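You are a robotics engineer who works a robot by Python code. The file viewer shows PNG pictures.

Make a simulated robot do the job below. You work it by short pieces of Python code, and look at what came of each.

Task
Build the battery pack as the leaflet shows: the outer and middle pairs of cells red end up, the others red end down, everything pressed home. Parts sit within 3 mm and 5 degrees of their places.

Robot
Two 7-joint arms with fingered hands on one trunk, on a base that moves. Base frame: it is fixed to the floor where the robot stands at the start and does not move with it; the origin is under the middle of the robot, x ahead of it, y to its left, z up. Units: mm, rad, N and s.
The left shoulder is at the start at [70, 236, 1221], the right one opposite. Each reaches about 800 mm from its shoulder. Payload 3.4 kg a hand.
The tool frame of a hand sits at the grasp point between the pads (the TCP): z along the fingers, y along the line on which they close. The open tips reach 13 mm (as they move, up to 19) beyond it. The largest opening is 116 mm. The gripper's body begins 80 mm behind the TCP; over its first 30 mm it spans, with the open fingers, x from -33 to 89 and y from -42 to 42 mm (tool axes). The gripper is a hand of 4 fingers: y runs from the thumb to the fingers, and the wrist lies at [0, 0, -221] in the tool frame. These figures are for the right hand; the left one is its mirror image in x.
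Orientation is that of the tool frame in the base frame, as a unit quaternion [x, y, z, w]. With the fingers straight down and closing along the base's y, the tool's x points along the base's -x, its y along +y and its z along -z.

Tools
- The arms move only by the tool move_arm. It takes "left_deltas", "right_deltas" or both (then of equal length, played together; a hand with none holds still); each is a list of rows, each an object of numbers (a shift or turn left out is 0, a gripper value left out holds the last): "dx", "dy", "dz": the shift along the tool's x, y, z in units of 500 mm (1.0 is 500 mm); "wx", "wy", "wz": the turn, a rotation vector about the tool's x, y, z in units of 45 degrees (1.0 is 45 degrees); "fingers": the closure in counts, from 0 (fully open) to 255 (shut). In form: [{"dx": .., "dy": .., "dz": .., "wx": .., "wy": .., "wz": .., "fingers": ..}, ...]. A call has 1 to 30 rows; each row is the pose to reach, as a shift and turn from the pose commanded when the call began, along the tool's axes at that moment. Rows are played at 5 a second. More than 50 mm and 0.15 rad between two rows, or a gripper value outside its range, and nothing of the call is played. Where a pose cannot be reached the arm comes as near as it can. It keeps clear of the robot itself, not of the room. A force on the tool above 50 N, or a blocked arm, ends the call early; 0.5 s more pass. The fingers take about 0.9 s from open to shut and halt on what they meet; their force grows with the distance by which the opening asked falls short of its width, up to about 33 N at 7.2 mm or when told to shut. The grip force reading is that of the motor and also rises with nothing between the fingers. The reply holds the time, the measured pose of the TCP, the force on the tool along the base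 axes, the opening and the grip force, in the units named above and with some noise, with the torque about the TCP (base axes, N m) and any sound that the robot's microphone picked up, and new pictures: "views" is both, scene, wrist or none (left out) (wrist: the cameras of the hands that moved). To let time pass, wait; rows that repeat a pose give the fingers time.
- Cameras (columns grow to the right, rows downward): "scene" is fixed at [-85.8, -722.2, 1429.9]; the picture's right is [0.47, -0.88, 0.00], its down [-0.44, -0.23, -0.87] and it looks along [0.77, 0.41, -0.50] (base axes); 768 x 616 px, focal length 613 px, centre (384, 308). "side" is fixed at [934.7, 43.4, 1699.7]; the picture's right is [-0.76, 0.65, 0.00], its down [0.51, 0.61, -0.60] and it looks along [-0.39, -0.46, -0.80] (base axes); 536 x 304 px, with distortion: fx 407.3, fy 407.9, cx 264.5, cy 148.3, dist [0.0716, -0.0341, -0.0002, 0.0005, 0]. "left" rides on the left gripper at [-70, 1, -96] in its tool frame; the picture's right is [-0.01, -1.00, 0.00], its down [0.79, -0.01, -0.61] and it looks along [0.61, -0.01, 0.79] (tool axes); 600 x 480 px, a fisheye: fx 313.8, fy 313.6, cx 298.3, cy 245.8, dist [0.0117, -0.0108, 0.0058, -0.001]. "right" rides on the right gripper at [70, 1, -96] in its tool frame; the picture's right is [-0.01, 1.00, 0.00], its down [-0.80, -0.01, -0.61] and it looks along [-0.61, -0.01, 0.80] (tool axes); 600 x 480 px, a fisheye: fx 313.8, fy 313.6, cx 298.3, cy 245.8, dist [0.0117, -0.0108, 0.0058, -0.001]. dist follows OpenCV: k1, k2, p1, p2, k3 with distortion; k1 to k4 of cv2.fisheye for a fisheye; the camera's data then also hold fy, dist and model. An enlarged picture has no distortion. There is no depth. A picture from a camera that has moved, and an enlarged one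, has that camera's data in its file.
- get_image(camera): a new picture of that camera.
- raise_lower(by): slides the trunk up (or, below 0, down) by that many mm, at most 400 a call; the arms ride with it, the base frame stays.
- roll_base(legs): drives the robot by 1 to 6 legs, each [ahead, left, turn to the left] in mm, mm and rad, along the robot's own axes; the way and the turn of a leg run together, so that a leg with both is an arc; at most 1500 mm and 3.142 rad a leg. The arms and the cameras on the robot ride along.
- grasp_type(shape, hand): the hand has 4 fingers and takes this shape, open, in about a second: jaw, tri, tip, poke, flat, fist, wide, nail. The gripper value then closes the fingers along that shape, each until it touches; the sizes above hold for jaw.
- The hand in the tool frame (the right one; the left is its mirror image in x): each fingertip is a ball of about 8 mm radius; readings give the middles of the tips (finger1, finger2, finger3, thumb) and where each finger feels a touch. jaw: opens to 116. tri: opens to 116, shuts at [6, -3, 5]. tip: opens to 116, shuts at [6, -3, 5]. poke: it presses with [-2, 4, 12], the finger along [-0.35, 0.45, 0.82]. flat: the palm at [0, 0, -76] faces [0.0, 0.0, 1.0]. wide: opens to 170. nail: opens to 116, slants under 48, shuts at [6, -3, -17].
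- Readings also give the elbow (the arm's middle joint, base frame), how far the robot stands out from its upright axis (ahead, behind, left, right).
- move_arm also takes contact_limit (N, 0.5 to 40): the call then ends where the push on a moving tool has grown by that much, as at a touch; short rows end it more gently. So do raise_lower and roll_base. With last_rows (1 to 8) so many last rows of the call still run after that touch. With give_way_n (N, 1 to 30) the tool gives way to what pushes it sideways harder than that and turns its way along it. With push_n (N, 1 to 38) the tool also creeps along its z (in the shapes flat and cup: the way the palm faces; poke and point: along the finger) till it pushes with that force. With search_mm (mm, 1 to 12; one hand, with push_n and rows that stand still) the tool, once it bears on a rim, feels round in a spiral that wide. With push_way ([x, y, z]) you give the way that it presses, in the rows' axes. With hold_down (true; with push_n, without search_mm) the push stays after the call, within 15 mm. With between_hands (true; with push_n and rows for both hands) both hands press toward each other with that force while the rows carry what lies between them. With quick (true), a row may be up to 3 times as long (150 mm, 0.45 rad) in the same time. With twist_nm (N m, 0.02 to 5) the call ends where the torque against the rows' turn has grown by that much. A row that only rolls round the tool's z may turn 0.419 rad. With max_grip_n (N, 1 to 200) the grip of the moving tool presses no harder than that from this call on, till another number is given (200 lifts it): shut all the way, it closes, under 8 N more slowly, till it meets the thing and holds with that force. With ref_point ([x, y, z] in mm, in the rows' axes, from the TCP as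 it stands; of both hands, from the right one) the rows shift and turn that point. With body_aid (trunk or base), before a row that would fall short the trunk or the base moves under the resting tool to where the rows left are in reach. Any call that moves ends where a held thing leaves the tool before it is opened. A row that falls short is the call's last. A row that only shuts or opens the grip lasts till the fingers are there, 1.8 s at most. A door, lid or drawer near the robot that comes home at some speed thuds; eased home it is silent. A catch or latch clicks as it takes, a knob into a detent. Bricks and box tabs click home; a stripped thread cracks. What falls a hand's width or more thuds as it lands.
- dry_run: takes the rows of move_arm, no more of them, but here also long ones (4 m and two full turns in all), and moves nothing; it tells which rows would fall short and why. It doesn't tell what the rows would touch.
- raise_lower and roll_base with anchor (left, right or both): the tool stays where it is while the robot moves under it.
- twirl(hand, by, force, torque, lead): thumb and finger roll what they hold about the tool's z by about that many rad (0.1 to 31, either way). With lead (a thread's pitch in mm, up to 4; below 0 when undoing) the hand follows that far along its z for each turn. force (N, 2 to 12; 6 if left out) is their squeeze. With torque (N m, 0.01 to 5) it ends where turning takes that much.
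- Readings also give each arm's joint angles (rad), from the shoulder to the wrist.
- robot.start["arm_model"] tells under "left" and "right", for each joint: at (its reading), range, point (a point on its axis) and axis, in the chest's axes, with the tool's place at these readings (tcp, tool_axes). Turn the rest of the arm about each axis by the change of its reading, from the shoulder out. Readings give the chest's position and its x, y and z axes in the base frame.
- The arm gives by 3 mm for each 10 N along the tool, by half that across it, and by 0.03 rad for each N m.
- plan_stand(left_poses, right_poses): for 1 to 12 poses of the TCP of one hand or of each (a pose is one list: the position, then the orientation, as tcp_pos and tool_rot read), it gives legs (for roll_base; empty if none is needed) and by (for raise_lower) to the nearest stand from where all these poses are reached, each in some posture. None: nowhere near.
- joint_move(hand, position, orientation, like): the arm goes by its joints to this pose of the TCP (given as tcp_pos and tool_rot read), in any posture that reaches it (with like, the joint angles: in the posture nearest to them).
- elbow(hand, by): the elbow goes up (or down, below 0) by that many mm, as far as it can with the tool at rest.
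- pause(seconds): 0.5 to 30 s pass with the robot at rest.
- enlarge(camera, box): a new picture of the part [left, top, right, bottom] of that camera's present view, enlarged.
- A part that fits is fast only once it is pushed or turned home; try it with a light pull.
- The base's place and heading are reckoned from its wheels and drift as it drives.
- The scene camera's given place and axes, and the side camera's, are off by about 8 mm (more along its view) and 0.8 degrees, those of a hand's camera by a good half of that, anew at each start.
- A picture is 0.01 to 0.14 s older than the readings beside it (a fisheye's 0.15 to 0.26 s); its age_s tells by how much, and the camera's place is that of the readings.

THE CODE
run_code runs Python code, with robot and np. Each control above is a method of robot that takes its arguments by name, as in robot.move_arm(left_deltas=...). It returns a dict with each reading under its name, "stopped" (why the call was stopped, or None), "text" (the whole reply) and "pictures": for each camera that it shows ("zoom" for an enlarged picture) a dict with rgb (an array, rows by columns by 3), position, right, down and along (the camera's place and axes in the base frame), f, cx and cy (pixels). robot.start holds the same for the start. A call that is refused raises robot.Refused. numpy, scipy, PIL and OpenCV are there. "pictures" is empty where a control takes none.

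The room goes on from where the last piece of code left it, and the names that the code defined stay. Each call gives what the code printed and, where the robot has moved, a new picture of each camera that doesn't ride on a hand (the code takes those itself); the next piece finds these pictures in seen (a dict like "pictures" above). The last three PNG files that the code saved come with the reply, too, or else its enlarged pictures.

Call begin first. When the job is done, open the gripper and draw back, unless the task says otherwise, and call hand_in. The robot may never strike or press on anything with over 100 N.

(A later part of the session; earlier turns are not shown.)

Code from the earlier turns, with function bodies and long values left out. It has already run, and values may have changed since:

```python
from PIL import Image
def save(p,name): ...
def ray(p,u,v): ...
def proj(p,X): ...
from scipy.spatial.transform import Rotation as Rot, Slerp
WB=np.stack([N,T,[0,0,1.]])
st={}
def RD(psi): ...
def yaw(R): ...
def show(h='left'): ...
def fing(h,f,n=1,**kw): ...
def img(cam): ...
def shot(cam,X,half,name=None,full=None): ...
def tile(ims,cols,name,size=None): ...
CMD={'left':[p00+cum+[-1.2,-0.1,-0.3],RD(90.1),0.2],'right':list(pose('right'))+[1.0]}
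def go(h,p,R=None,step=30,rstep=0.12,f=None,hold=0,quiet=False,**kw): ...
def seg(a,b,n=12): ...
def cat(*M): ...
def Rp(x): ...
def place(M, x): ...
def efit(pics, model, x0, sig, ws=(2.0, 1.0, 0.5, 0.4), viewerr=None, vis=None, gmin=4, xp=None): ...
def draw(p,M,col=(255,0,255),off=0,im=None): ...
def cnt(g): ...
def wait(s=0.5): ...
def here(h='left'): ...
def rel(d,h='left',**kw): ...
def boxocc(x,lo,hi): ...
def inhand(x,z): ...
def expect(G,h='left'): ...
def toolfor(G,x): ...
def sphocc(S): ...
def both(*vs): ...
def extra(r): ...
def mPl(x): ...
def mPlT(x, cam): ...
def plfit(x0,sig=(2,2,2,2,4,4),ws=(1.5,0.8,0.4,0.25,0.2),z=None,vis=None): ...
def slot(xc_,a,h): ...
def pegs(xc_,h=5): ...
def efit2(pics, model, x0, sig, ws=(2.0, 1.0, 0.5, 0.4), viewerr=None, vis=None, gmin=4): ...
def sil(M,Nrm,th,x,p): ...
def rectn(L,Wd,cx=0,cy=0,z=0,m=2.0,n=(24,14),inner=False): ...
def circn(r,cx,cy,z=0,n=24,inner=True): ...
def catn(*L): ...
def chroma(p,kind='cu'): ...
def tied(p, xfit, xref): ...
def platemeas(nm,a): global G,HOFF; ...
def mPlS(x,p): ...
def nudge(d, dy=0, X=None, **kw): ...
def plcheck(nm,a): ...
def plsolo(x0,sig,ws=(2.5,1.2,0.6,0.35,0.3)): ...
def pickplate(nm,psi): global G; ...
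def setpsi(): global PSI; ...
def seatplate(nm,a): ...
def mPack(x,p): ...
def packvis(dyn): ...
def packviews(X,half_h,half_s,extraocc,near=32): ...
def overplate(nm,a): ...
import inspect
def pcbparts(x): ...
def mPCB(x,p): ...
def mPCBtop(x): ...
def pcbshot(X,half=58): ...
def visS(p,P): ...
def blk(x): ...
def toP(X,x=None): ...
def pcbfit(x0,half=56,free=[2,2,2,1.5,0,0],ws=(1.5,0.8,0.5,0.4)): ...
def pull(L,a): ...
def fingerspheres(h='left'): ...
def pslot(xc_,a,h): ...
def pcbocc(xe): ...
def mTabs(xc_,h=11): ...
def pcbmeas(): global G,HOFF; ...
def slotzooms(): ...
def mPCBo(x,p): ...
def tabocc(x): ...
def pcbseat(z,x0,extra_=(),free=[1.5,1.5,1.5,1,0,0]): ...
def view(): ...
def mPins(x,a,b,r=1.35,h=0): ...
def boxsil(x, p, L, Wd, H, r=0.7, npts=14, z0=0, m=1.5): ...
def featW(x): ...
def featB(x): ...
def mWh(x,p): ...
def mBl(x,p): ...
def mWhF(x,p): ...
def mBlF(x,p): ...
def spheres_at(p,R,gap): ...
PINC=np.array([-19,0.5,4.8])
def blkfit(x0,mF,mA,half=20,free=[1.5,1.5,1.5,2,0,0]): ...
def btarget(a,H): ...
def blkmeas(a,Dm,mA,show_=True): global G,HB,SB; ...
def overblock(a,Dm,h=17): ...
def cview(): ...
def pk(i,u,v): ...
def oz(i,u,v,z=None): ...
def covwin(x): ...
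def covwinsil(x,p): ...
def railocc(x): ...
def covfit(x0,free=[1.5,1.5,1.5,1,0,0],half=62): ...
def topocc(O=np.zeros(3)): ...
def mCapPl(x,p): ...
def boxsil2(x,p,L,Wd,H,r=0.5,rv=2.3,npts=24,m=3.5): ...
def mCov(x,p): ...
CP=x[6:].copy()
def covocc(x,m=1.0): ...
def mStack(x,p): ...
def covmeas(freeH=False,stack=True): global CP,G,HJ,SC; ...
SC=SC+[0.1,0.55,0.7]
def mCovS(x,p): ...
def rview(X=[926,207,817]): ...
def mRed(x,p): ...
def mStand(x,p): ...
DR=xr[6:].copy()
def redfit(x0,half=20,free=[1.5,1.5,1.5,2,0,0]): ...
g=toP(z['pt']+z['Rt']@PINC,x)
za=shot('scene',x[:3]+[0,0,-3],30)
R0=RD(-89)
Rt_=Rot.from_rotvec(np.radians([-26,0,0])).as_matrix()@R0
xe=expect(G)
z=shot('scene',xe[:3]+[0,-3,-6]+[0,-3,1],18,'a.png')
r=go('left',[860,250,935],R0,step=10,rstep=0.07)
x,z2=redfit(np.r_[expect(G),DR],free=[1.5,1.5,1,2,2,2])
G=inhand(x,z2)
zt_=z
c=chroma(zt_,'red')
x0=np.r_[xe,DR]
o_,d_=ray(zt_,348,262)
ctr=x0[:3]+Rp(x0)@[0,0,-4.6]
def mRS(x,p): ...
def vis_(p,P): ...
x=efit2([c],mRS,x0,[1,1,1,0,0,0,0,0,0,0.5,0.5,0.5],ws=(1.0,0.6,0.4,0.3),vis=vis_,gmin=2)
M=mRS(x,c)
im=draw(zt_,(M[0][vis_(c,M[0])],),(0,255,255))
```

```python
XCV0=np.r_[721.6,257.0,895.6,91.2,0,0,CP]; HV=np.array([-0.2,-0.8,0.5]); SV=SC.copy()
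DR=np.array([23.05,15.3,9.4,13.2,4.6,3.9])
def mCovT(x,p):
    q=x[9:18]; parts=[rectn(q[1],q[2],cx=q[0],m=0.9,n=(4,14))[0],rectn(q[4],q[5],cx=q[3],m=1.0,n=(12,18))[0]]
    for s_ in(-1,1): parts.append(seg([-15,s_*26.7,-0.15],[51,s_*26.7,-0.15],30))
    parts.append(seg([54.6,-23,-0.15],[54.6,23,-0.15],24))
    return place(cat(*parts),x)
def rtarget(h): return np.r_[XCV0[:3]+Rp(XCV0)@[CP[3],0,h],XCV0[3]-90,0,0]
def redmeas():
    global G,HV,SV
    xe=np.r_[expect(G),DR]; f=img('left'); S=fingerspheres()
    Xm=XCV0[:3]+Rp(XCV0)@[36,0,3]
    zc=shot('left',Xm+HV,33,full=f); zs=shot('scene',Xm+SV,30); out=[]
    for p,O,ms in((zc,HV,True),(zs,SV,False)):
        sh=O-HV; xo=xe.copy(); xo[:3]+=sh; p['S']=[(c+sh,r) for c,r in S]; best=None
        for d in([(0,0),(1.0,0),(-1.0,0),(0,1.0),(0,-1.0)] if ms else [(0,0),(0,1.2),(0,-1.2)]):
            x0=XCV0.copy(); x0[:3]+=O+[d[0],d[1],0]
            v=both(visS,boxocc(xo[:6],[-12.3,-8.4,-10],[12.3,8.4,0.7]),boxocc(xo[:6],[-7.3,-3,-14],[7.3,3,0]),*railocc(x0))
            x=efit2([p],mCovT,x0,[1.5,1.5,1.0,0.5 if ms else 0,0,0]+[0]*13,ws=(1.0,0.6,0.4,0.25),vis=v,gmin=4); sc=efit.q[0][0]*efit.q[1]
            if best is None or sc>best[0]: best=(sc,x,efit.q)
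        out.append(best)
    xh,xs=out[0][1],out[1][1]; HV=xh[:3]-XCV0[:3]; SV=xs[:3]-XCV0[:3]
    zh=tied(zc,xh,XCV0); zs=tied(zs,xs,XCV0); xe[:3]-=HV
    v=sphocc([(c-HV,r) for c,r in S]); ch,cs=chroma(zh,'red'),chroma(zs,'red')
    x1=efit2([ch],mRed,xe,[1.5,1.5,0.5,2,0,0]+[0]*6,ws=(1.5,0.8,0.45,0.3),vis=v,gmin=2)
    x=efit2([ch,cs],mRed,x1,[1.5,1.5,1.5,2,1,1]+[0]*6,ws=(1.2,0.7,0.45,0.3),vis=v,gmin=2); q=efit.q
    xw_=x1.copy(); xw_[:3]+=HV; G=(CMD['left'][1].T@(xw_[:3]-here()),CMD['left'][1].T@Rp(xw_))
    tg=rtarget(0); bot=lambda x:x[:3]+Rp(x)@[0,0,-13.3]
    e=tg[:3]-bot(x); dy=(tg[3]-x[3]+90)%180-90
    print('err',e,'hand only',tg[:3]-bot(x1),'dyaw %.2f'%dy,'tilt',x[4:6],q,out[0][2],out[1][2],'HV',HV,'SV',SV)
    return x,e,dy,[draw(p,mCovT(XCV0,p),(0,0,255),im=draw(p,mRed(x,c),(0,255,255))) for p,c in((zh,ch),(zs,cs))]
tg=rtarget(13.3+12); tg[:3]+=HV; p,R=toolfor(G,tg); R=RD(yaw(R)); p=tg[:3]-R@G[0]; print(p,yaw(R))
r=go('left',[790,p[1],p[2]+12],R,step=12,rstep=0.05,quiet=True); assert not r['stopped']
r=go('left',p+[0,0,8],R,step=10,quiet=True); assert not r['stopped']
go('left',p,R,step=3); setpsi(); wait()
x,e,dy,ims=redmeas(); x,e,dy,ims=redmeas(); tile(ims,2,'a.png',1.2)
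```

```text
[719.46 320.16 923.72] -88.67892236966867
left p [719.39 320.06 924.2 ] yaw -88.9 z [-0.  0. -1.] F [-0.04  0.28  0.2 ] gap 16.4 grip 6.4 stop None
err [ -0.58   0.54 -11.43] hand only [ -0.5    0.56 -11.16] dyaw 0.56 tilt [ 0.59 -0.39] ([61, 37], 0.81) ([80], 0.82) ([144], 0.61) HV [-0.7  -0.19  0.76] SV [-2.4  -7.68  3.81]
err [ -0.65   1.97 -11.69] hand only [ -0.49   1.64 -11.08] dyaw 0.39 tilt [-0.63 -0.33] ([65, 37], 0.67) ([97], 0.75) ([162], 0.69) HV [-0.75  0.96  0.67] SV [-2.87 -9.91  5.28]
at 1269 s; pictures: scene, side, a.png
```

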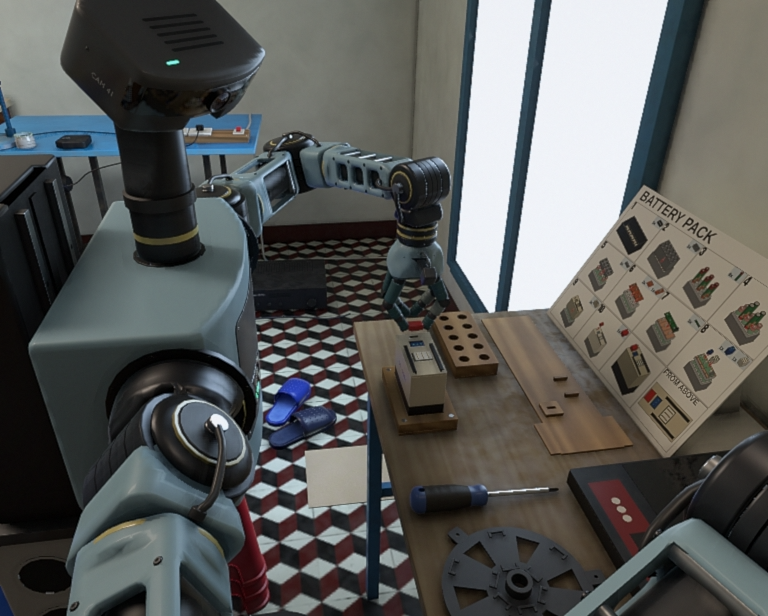

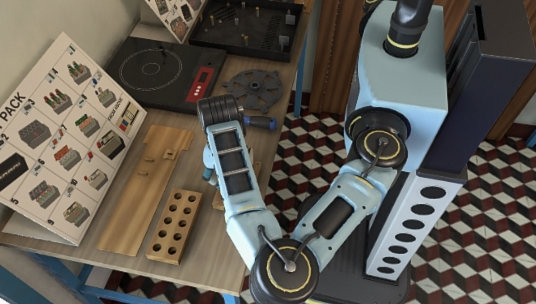

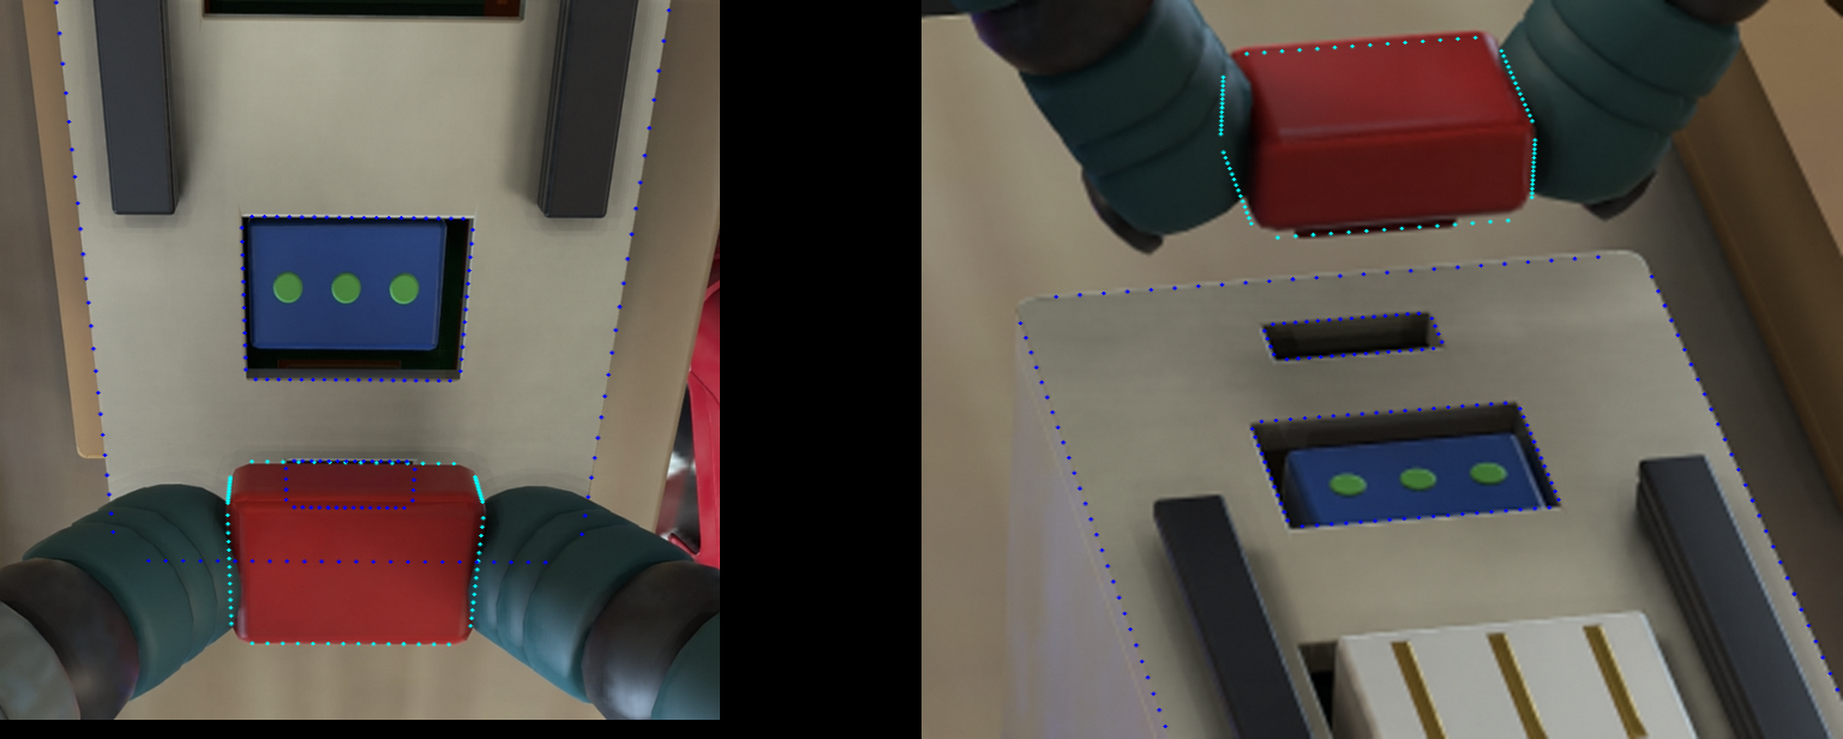

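```python
def mRed2(x,p):
    M=boxsil(x,p,*x[6:9],r=1.3,npts=14,m=2.0)
    if p['cam']=='scene':
        P,T=M; keep=~((P[:,2]<-7)&(P[:,1]<-5)&(np.arange(len(P))%14>=0)&np.isin(np.arange(len(P))%14,range(1,11))&(T[:,0]>0.5))
        M=cat((P[keep],T[keep]),seg([-5.5,-x[10]/2+0.1,-x[8]-x[11]+0.05],[5.5,-x[10]/2+0.1,-x[8]-x[11]+0.05],12))
    return place(M,x)
src=inspect.getsource(redmeas).replace("x=efit2([ch,cs],mRed,x1,[1.5,1.5,1.5,2,1,1]+[0]*6","x=efit2([ch,cs],mRed2,x1,[1.5,1.5,1.5,2,0.7,0.7]+[0,0,0.3,0,0,0.3]").replace("mRed(x,c)","mRed2(x,c)").replace("[0,0,-13.3]","[0,0,-x[8]-x[11]]").replace("'tilt',x[4:6]","'tilt',x[4:6],x[[8,11]]")
exec(src)
x,e,dy,ims=redmeas()
nudge([e[0],0.5*(e[1]+1.64),e[2]+4.5],0,step=2); wait()
x,e,dy,ims=redmeas(); x,e,dy,ims=redmeas(); tile(ims,2,'a.png',1.2)
```

```text
err [ -0.52   2.42 -13.02] hand only [ -0.49   1.63 -11.06] dyaw 0.17 tilt [-0.23 -0.11] [8.92 3.85] ([64, 50], 0.63) ([96], 0.85) ([162], 0.7) HV [-0.73  0.96  0.66] SV [ -3.02 -10.52   5.68]
err [-0.25  0.01 -5.18] hand only [-0.05 -0.85 -2.95] dyaw -0.07 tilt [-0.29 -0.13] [8.88 3.86] ([66, 50], 0.58) ([96], 0.65) ([126], 0.7) HV [-0.86  0.71 -0.06] SV [ -2.97 -10.4    5.58]
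err [-0.19 -0.12 -5.08] hand only [-0.1  -1.01 -2.63] dyaw -0.06 tilt [-0.05 -0.07] [9.05 3.71] ([67, 42], 0.55) ([96], 0.65) ([130], 0.71) HV [-0.86  0.72 -0.06] SV [ -2.99 -10.49   5.64]
at 1270 s; pictures: scene, side, a.png
```

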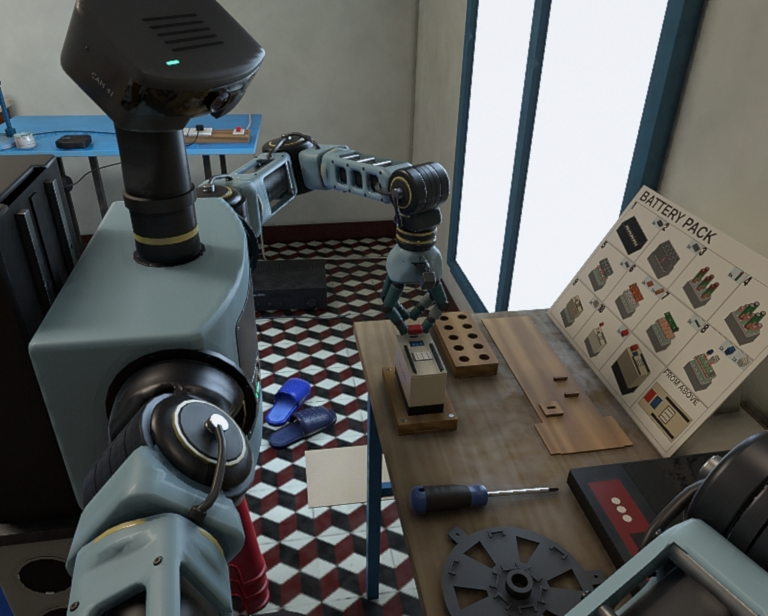

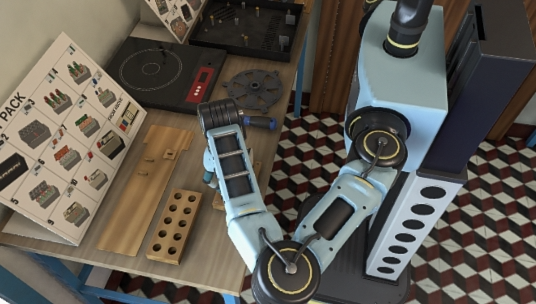

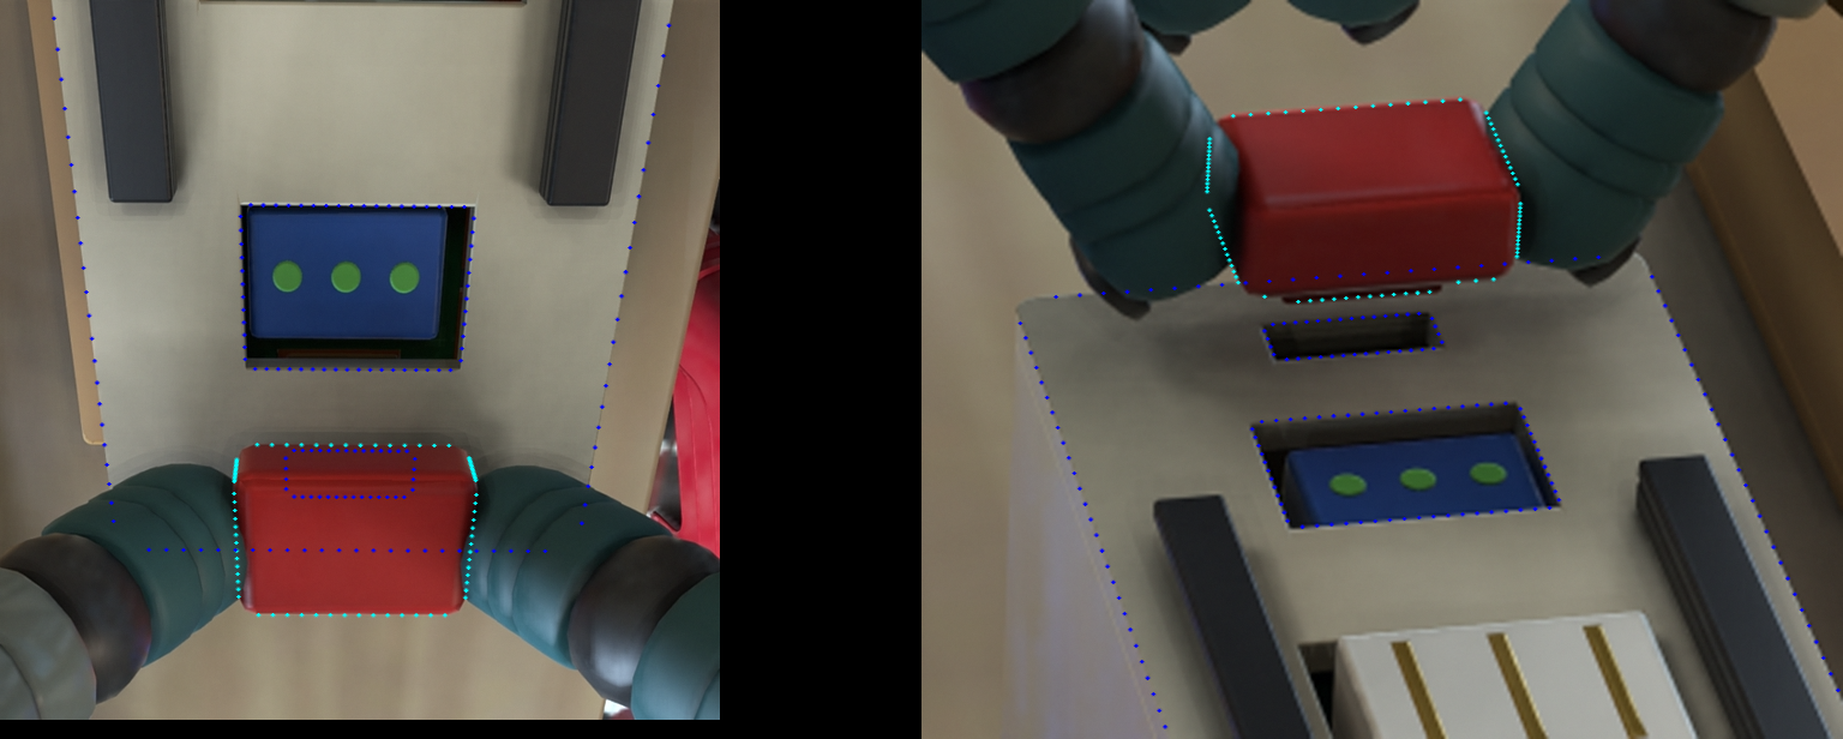

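```python
r=rel([-0.1,0,-3.3],step=1.5,contact_limit=2.5,quiet=True); wait()
x,e,dy,ims=redmeas()
d=[0.8*e[0] if abs(e[0])>0.25 else 0,0.8*e[1] if abs(e[1])>0.2 else 0,-1.1]
r=rel(d,step=2,quiet=True); wait()
x,e,dy,ims=redmeas()
r=rel([0,0,-4],step=1,contact_limit=2.5); wait()
x,e,dy,ims=redmeas(); tile(ims,2,'a.png',1.2)
shot('scene',rtarget(4)[:3]+SV,16,'b.png');
```

```text
err [ 2.12 -0.49 -1.74] hand only [ 2.04 -0.83 -0.63] dyaw -0.31 tilt [-1.03  0.15] [9.1  3.48] ([60, 33], 0.74) ([67], 0.99) ([108], 0.7) HV [ 1.04  0.79 -1.17] SV [ -2.9  -10.23   5.38]
err [-1.07  0.52 -0.12] hand only [-1.08 -0.31  1.81] dyaw -0.07 tilt [-0.05  0.06] [9.3  4.04] ([69, 47], 0.59) ([93], 0.65) ([107], 0.73) HV [-0.19  0.89  0.23] SV [ -2.86 -10.11   5.31]
   >> stopped in row 4 (left hand): the force on the tool changed by as much as was asked; the commanded pose now lies on the row's line, as far along as th
left p [721.06 323.06 910.8 ] yaw -88.8 z [-0.   -0.01 -1.  ] F [ 0.48 -0.36  0.7 ] gap 16.4 grip 5.5 stop stopped in row 4 (left hand): the force on the tool changed by as much as was asked; the commanded pose now lies on the row's line, as far along as the tool got
err [-1.16  0.22  0.04] hand only [-1.11 -0.49  1.64] dyaw -0.43 tilt [-0.22 -0.03] [9.34 4.07] ([68, 46], 0.62) ([94], 0.65) ([105], 0.71) HV [-0.39  0.59  0.29] SV [ -2.85 -10.05   5.27]
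at 1276 s; pictures: scene, side, a.png, b.png
```

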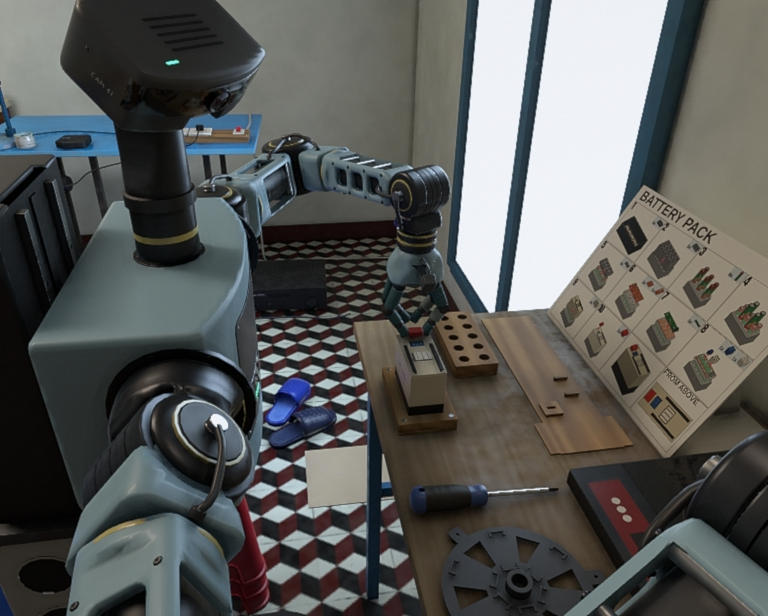

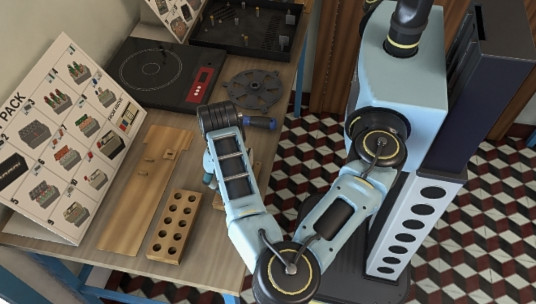

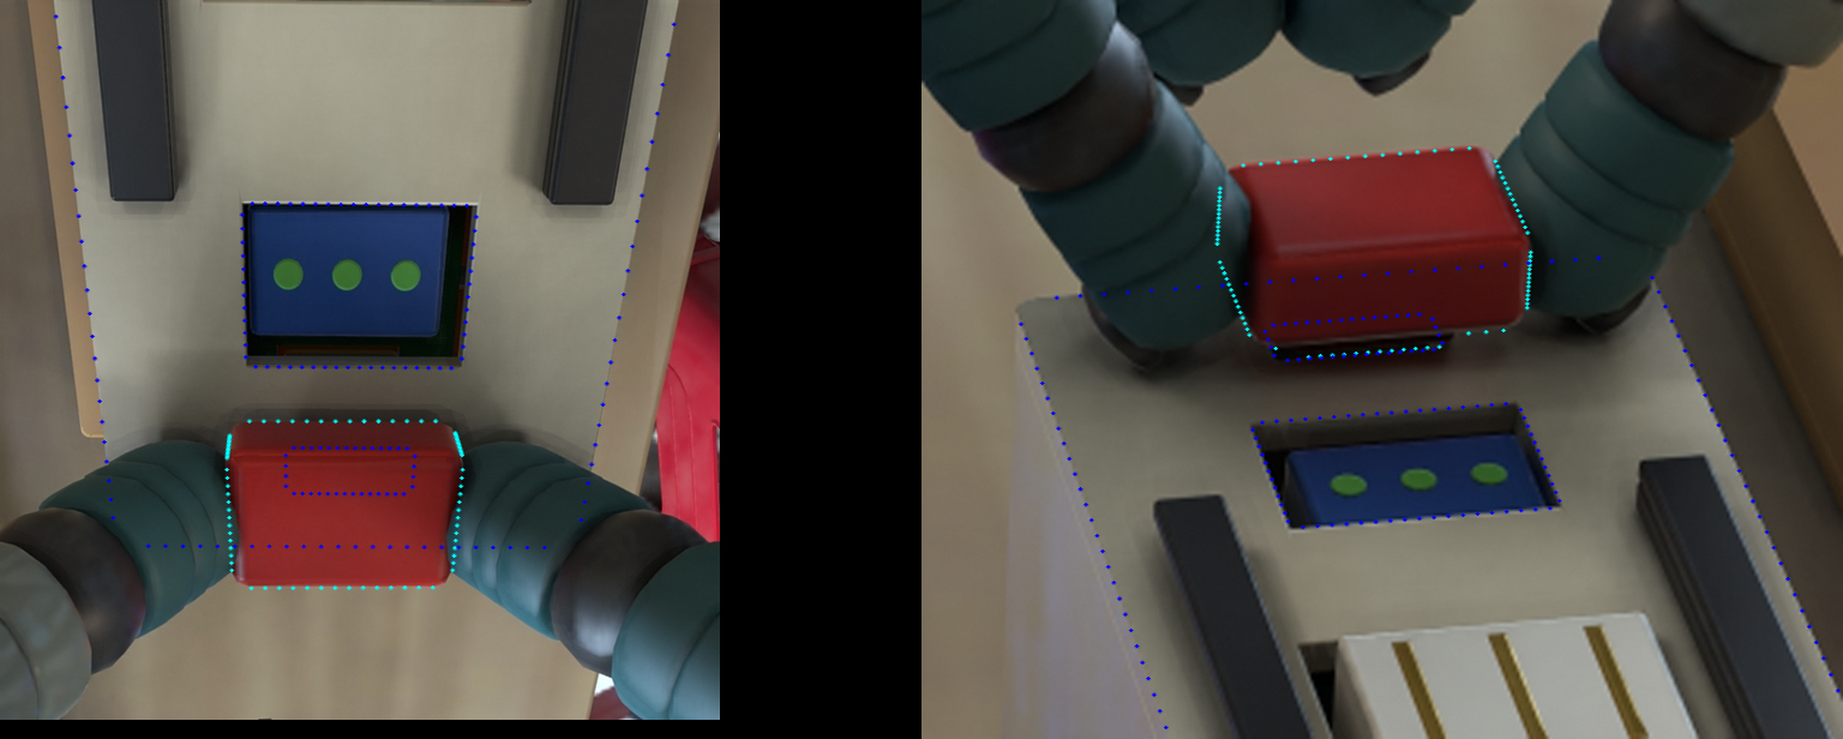

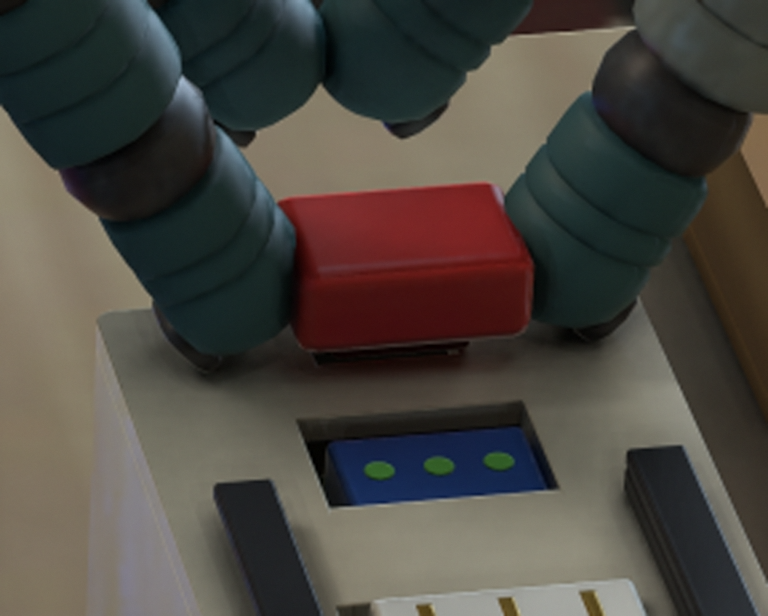

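```python
src=src.replace("([(0,0),(1.0,0),(-1.0,0),(0,1.0),(0,-1.0)] if ms else [(0,0),(0,1.2),(0,-1.2)])","([(0,0),(0.5,0),(-0.5,0),(0,0.5),(0,-0.5)] if ms else [(0,0)])").replace("sc=efit.q[0][0]*efit.q[1]","sc=efit.q[0][0]*(0.5+efit.q[1])")
exec(src)
rel([0,0,4],step=2,quiet=True); rel([-1.15,0.1,-1.6],step=2,quiet=True); wait()
x,e,dy,ims=redmeas(); x,e,dy,ims=redmeas(); tile(ims,2,'a.png',1.2)
```

```text
err [-0.97  0.64 -2.77] hand only [-0.9  -0.37 -0.3 ] dyaw -0.22 tilt [-0.26  0.02] [8.78 3.96] ([69, 51], 0.64) ([94], 0.66) ([119], 0.69) HV [-1.23  0.91  0.6 ] SV [ -2.95 -10.29   5.5 ]
err [-0.93  0.32 -1.65] hand only [-0.92 -0.39 -0.25] dyaw -0.12 tilt [-0.63  0.08] [9.02 4.1 ] ([66, 39], 0.57) ([95], 0.63) ([116], 0.71) HV [-1.24  0.91  0.6 ] SV [ -2.97 -10.39   5.57]
at 1278 s; pictures: scene, side, a.png
```

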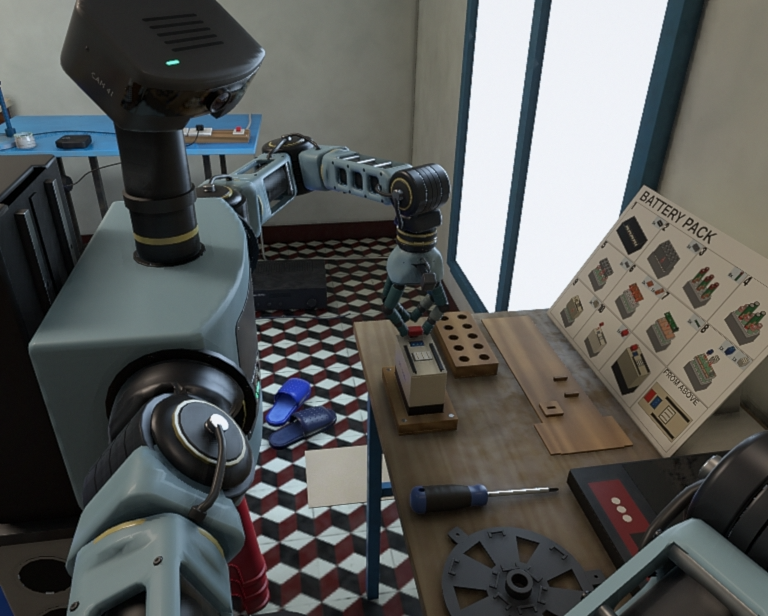

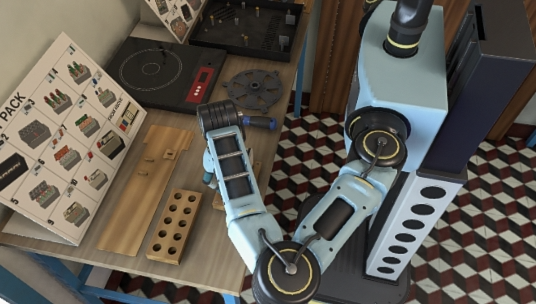

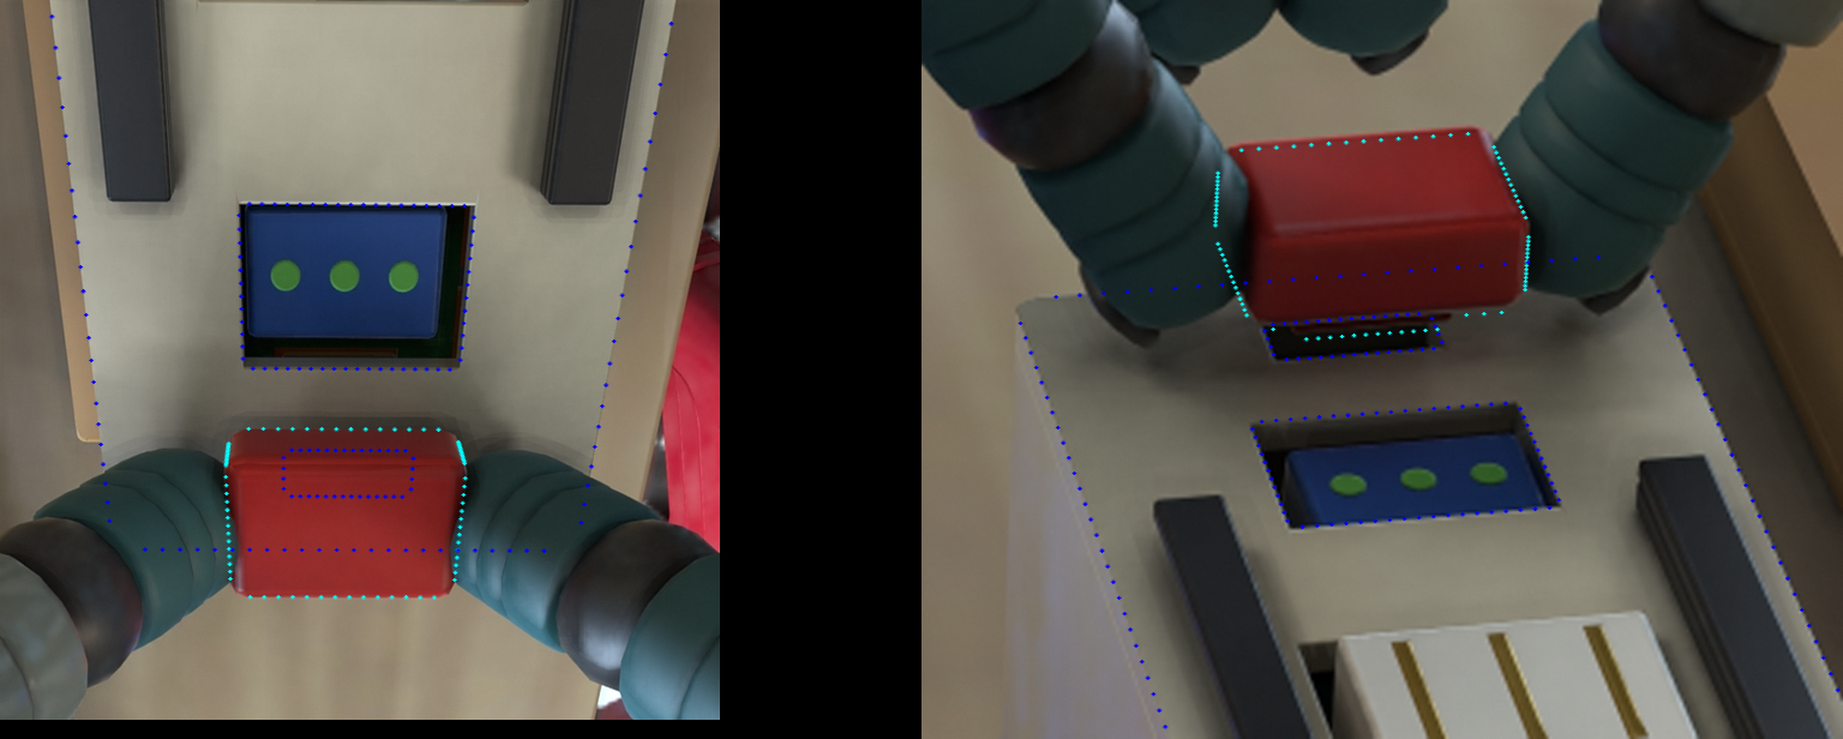

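```python
rel([-0.9,0.3,-0.6],step=2,quiet=True); wait()
x,e,dy,ims=redmeas()
if abs(e[0])<0.35:
    r=rel([0,0,-4],step=1,contact_limit=3); wait()
    x,e,dy,ims=redmeas()
tile(ims,2,'a.png',1.2); shot('scene',rtarget(4)[:3]+SV,16,'b.png');
```

```text
err [ 0.69 -0.29 -1.09] hand only [ 0.65 -0.91  0.11] dyaw -0.43 tilt [-0.36  0.29] [9.51 4.27] ([63, 44], 0.56) ([96], 0.65) ([108], 0.68) HV [-0.56  0.57  0.51] SV [ -2.93 -10.37   5.47]
at 1280 s; pictures: scene, side, a.png, b.png
```

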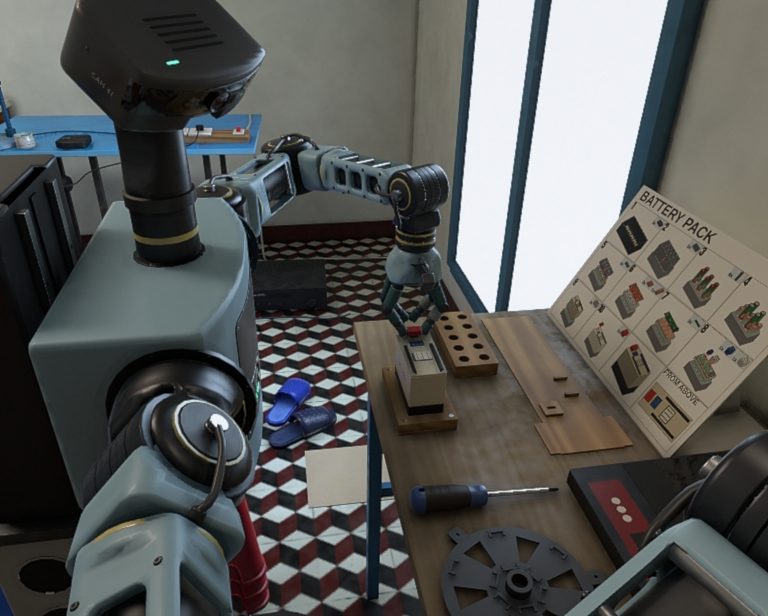

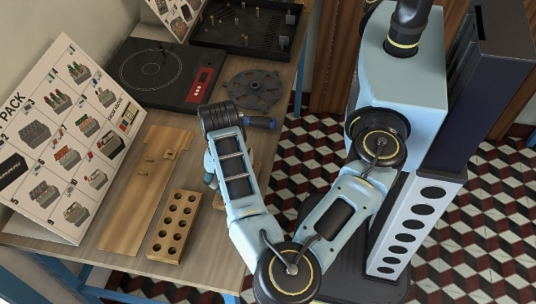

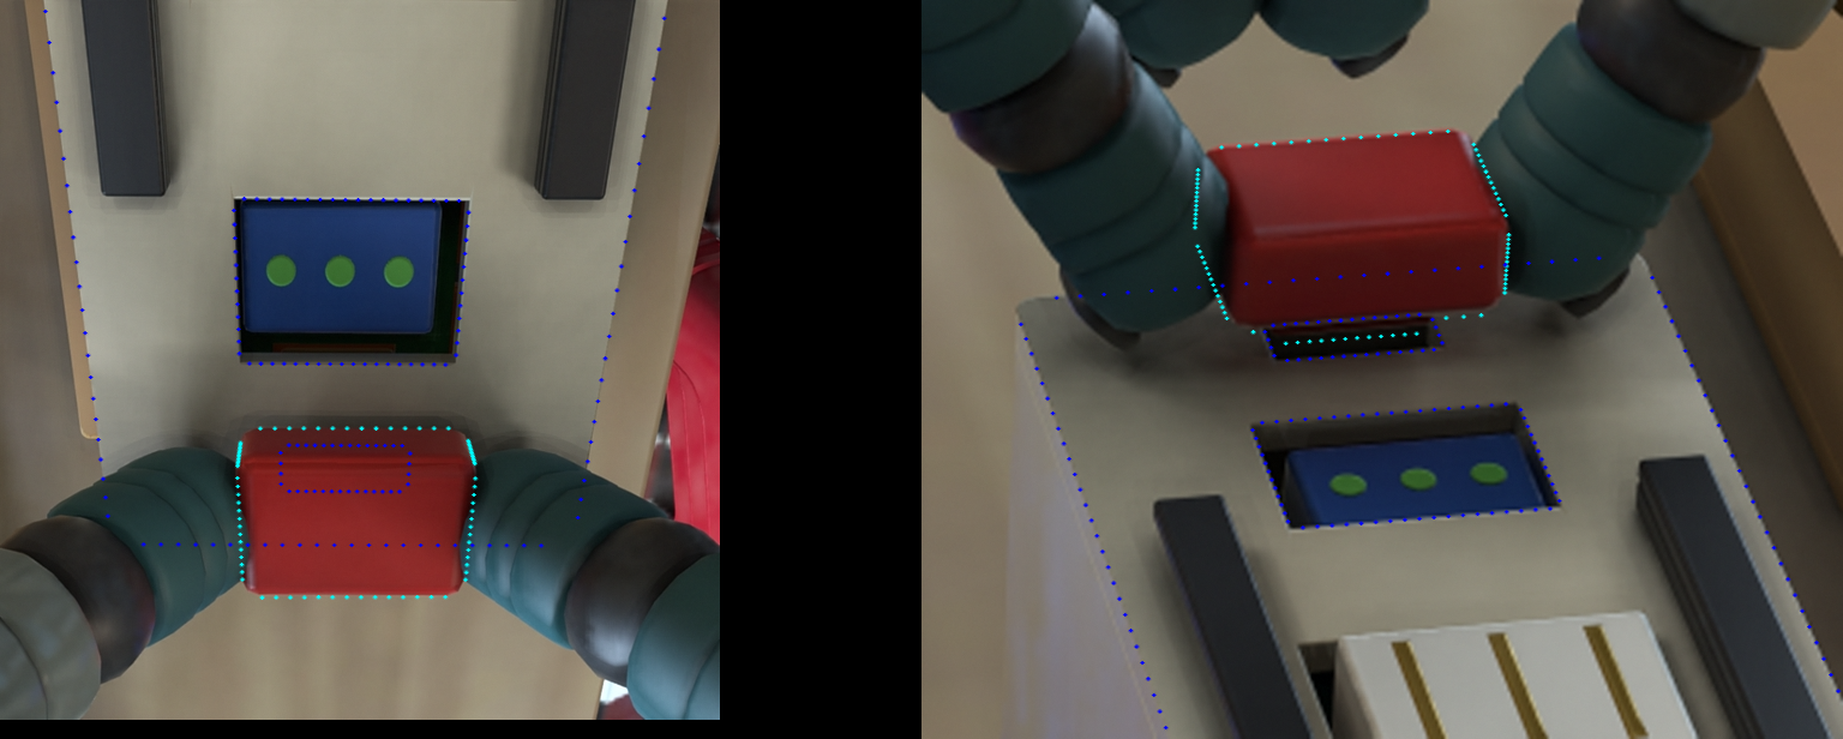

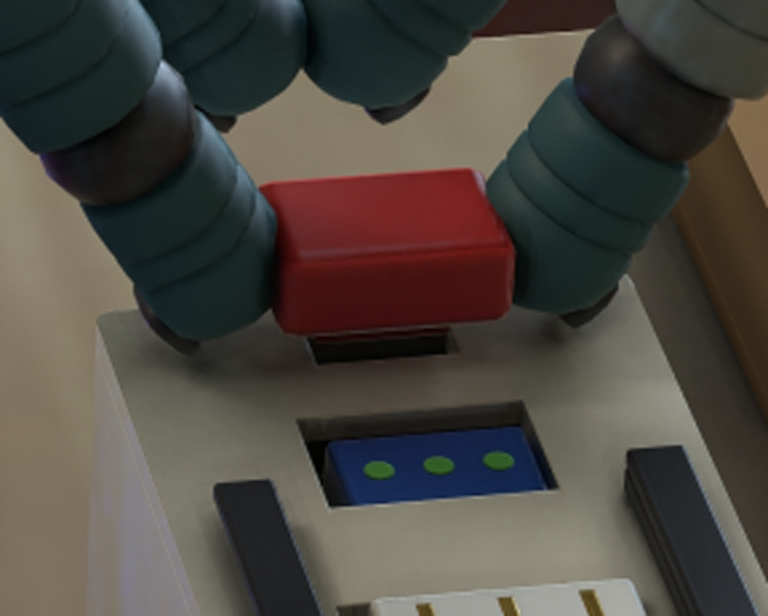

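```python
src2=src.replace("    return x,e,dy,","    redmeas.e1=tg[:3]-bot(x1)\n    return x,e,dy,"); exec(src2)
P=here()+[0.55,-0.15,-2.3]
for it in range(5):
    go('left',[*here()[:2],P[2]+7],step=3,quiet=True)
    go('left',P+[-2.5,-2.5,8],step=3,quiet=True)
    go('left',P+[0,0,3],step=2,quiet=True)
    r=go('left',P,step=1,hold=3,quiet=True); F=WB@np.array(st['left_mean force'])
    x,e,dy,ims=redmeas(); e1=redmeas.e1; en=e1[0]; et=e1[1]+0.44*e1[2]
    print(it,'P',P,'F',F,'en %.2f et %.2f'%(en,et))
    if abs(en)<0.22 and abs(et)<0.22: break
    P=P+[0.8*en,0.8*et,0]
tile(ims,2,'a.png',1.2); shot('scene',rtarget(4)[:3]+SV,16,'b.png');
```

```text
err [-0.08  0.42 -0.03] hand only [-0.08 -0.28  1.68] dyaw -0.31 tilt [-0.01  0.05] [9.3  4.01] ([67, 46], 0.64) ([93], 0.69) ([105], 0.7) HV [-0.79  1.04 -0.2 ] SV [ -2.92 -10.27   5.42]
0 P [719.05 322.05 910.3 ] F [-0.15  0.5   1.31] en -0.08 et 0.46
err [-0.34 -0.07  0.19] hand only [-0.37 -0.75  1.71] dyaw -0.52 tilt [-0.09 -0.03] [9.42 4.08] ([67, 47], 0.56) ([94], 0.68) ([106], 0.71) HV [-1.17  0.92 -0.08] SV [ -2.91 -10.26   5.4 ]
1 P [718.98 322.42 910.3 ] F [0.18 0.54 1.42] en -0.37 et 0.00
err [-0.01  0.25  0.02] hand only [-0.   -0.45  1.62] dyaw -0.29 tilt [-0.03  0.07] [9.31 4.11] ([71, 47], 0.69) ([94], 0.69) ([105], 0.7) HV [-1.13  1.22 -0.16] SV [ -2.91 -10.22   5.4 ]
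2 P [718.69 322.42 910.3 ] F [-0.38 -0.39  0.77] en -0.00 et 0.26
err [0.15 0.26 0.03] hand only [ 0.15 -0.45  1.69] dyaw -0.24 tilt [-0.07  0.06] [9.34 4.07] ([69, 46], 0.68) ([94], 0.71) ([105], 0.7) HV [-0.9   1.44 -0.11] SV [ -2.92 -10.25   5.4 ]
3 P [718.69 322.64 910.3 ] F [-0.08  0.46  1.35] en 0.15 et 0.29
err [0.08 0.09 0.12] hand only [ 0.05 -0.69  1.82] dyaw -0.28 tilt [-0.06 -0.07] [9.34 4.13] ([66, 45], 0.61) ([94], 0.66) ([105], 0.7) HV [-0.88  1.49 -0.08] SV [ -2.91 -10.23   5.38]
4 P [718.8  322.87 910.3 ] F [0.35 0.5  2.12] en 0.05 et 0.11
at 1301 s; pictures: scene, side, a.png, b.png
```

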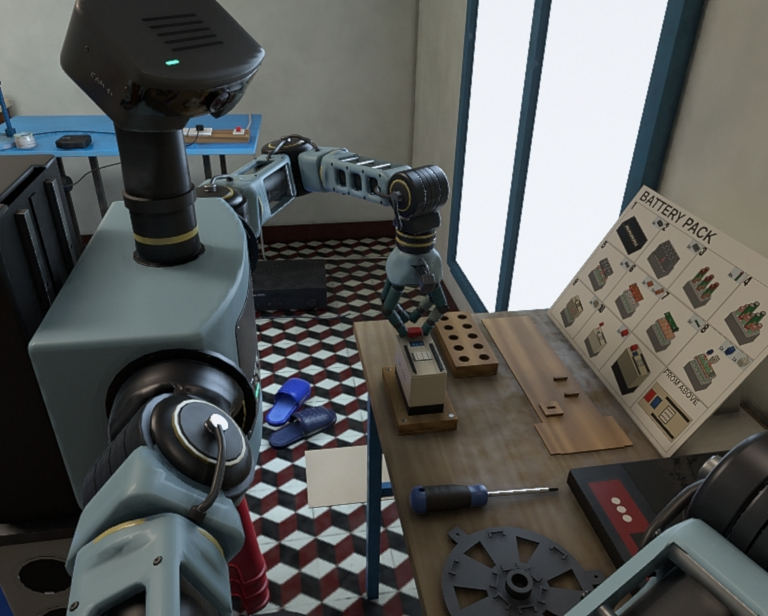

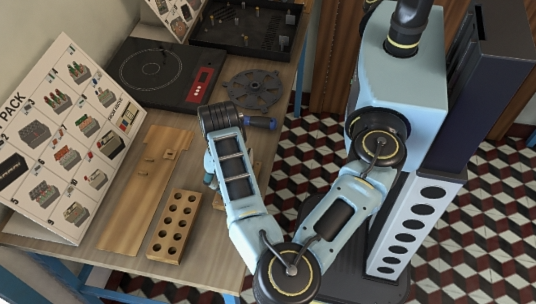

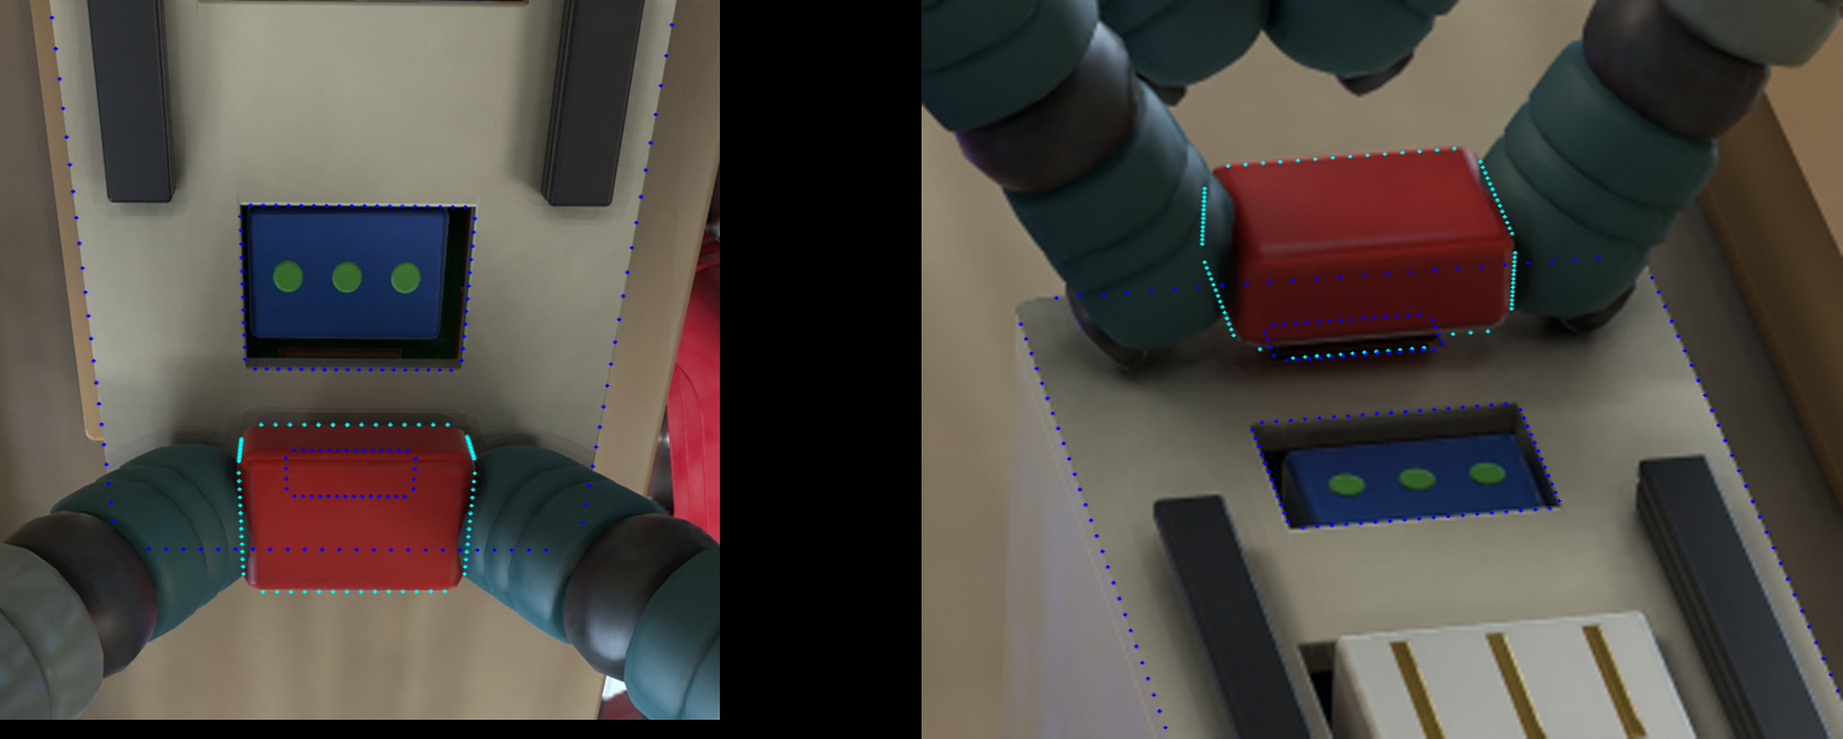

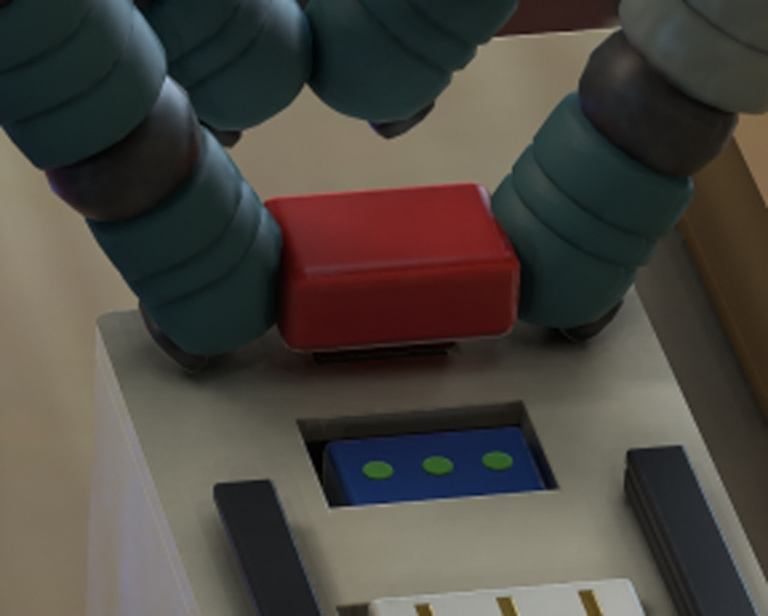

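```python
r=fing('left',cnt(26),max_grip_n=200); wait(); show()
za=shot('scene',rtarget(4)[:3]+SV,18); zh=shot('left',rtarget(4)[:3]+HV,24); tile([zh,za],2,'a.png')
```

```text
left p [718.91 323.7  909.9 ] yaw -88.8 z [-0.   -0.01 -1.  ] F [-0.07 -1.58  2.8 ] gap 24.7 grip 0.1 stop None
at 1303 s; pictures: scene, side, a.png
```

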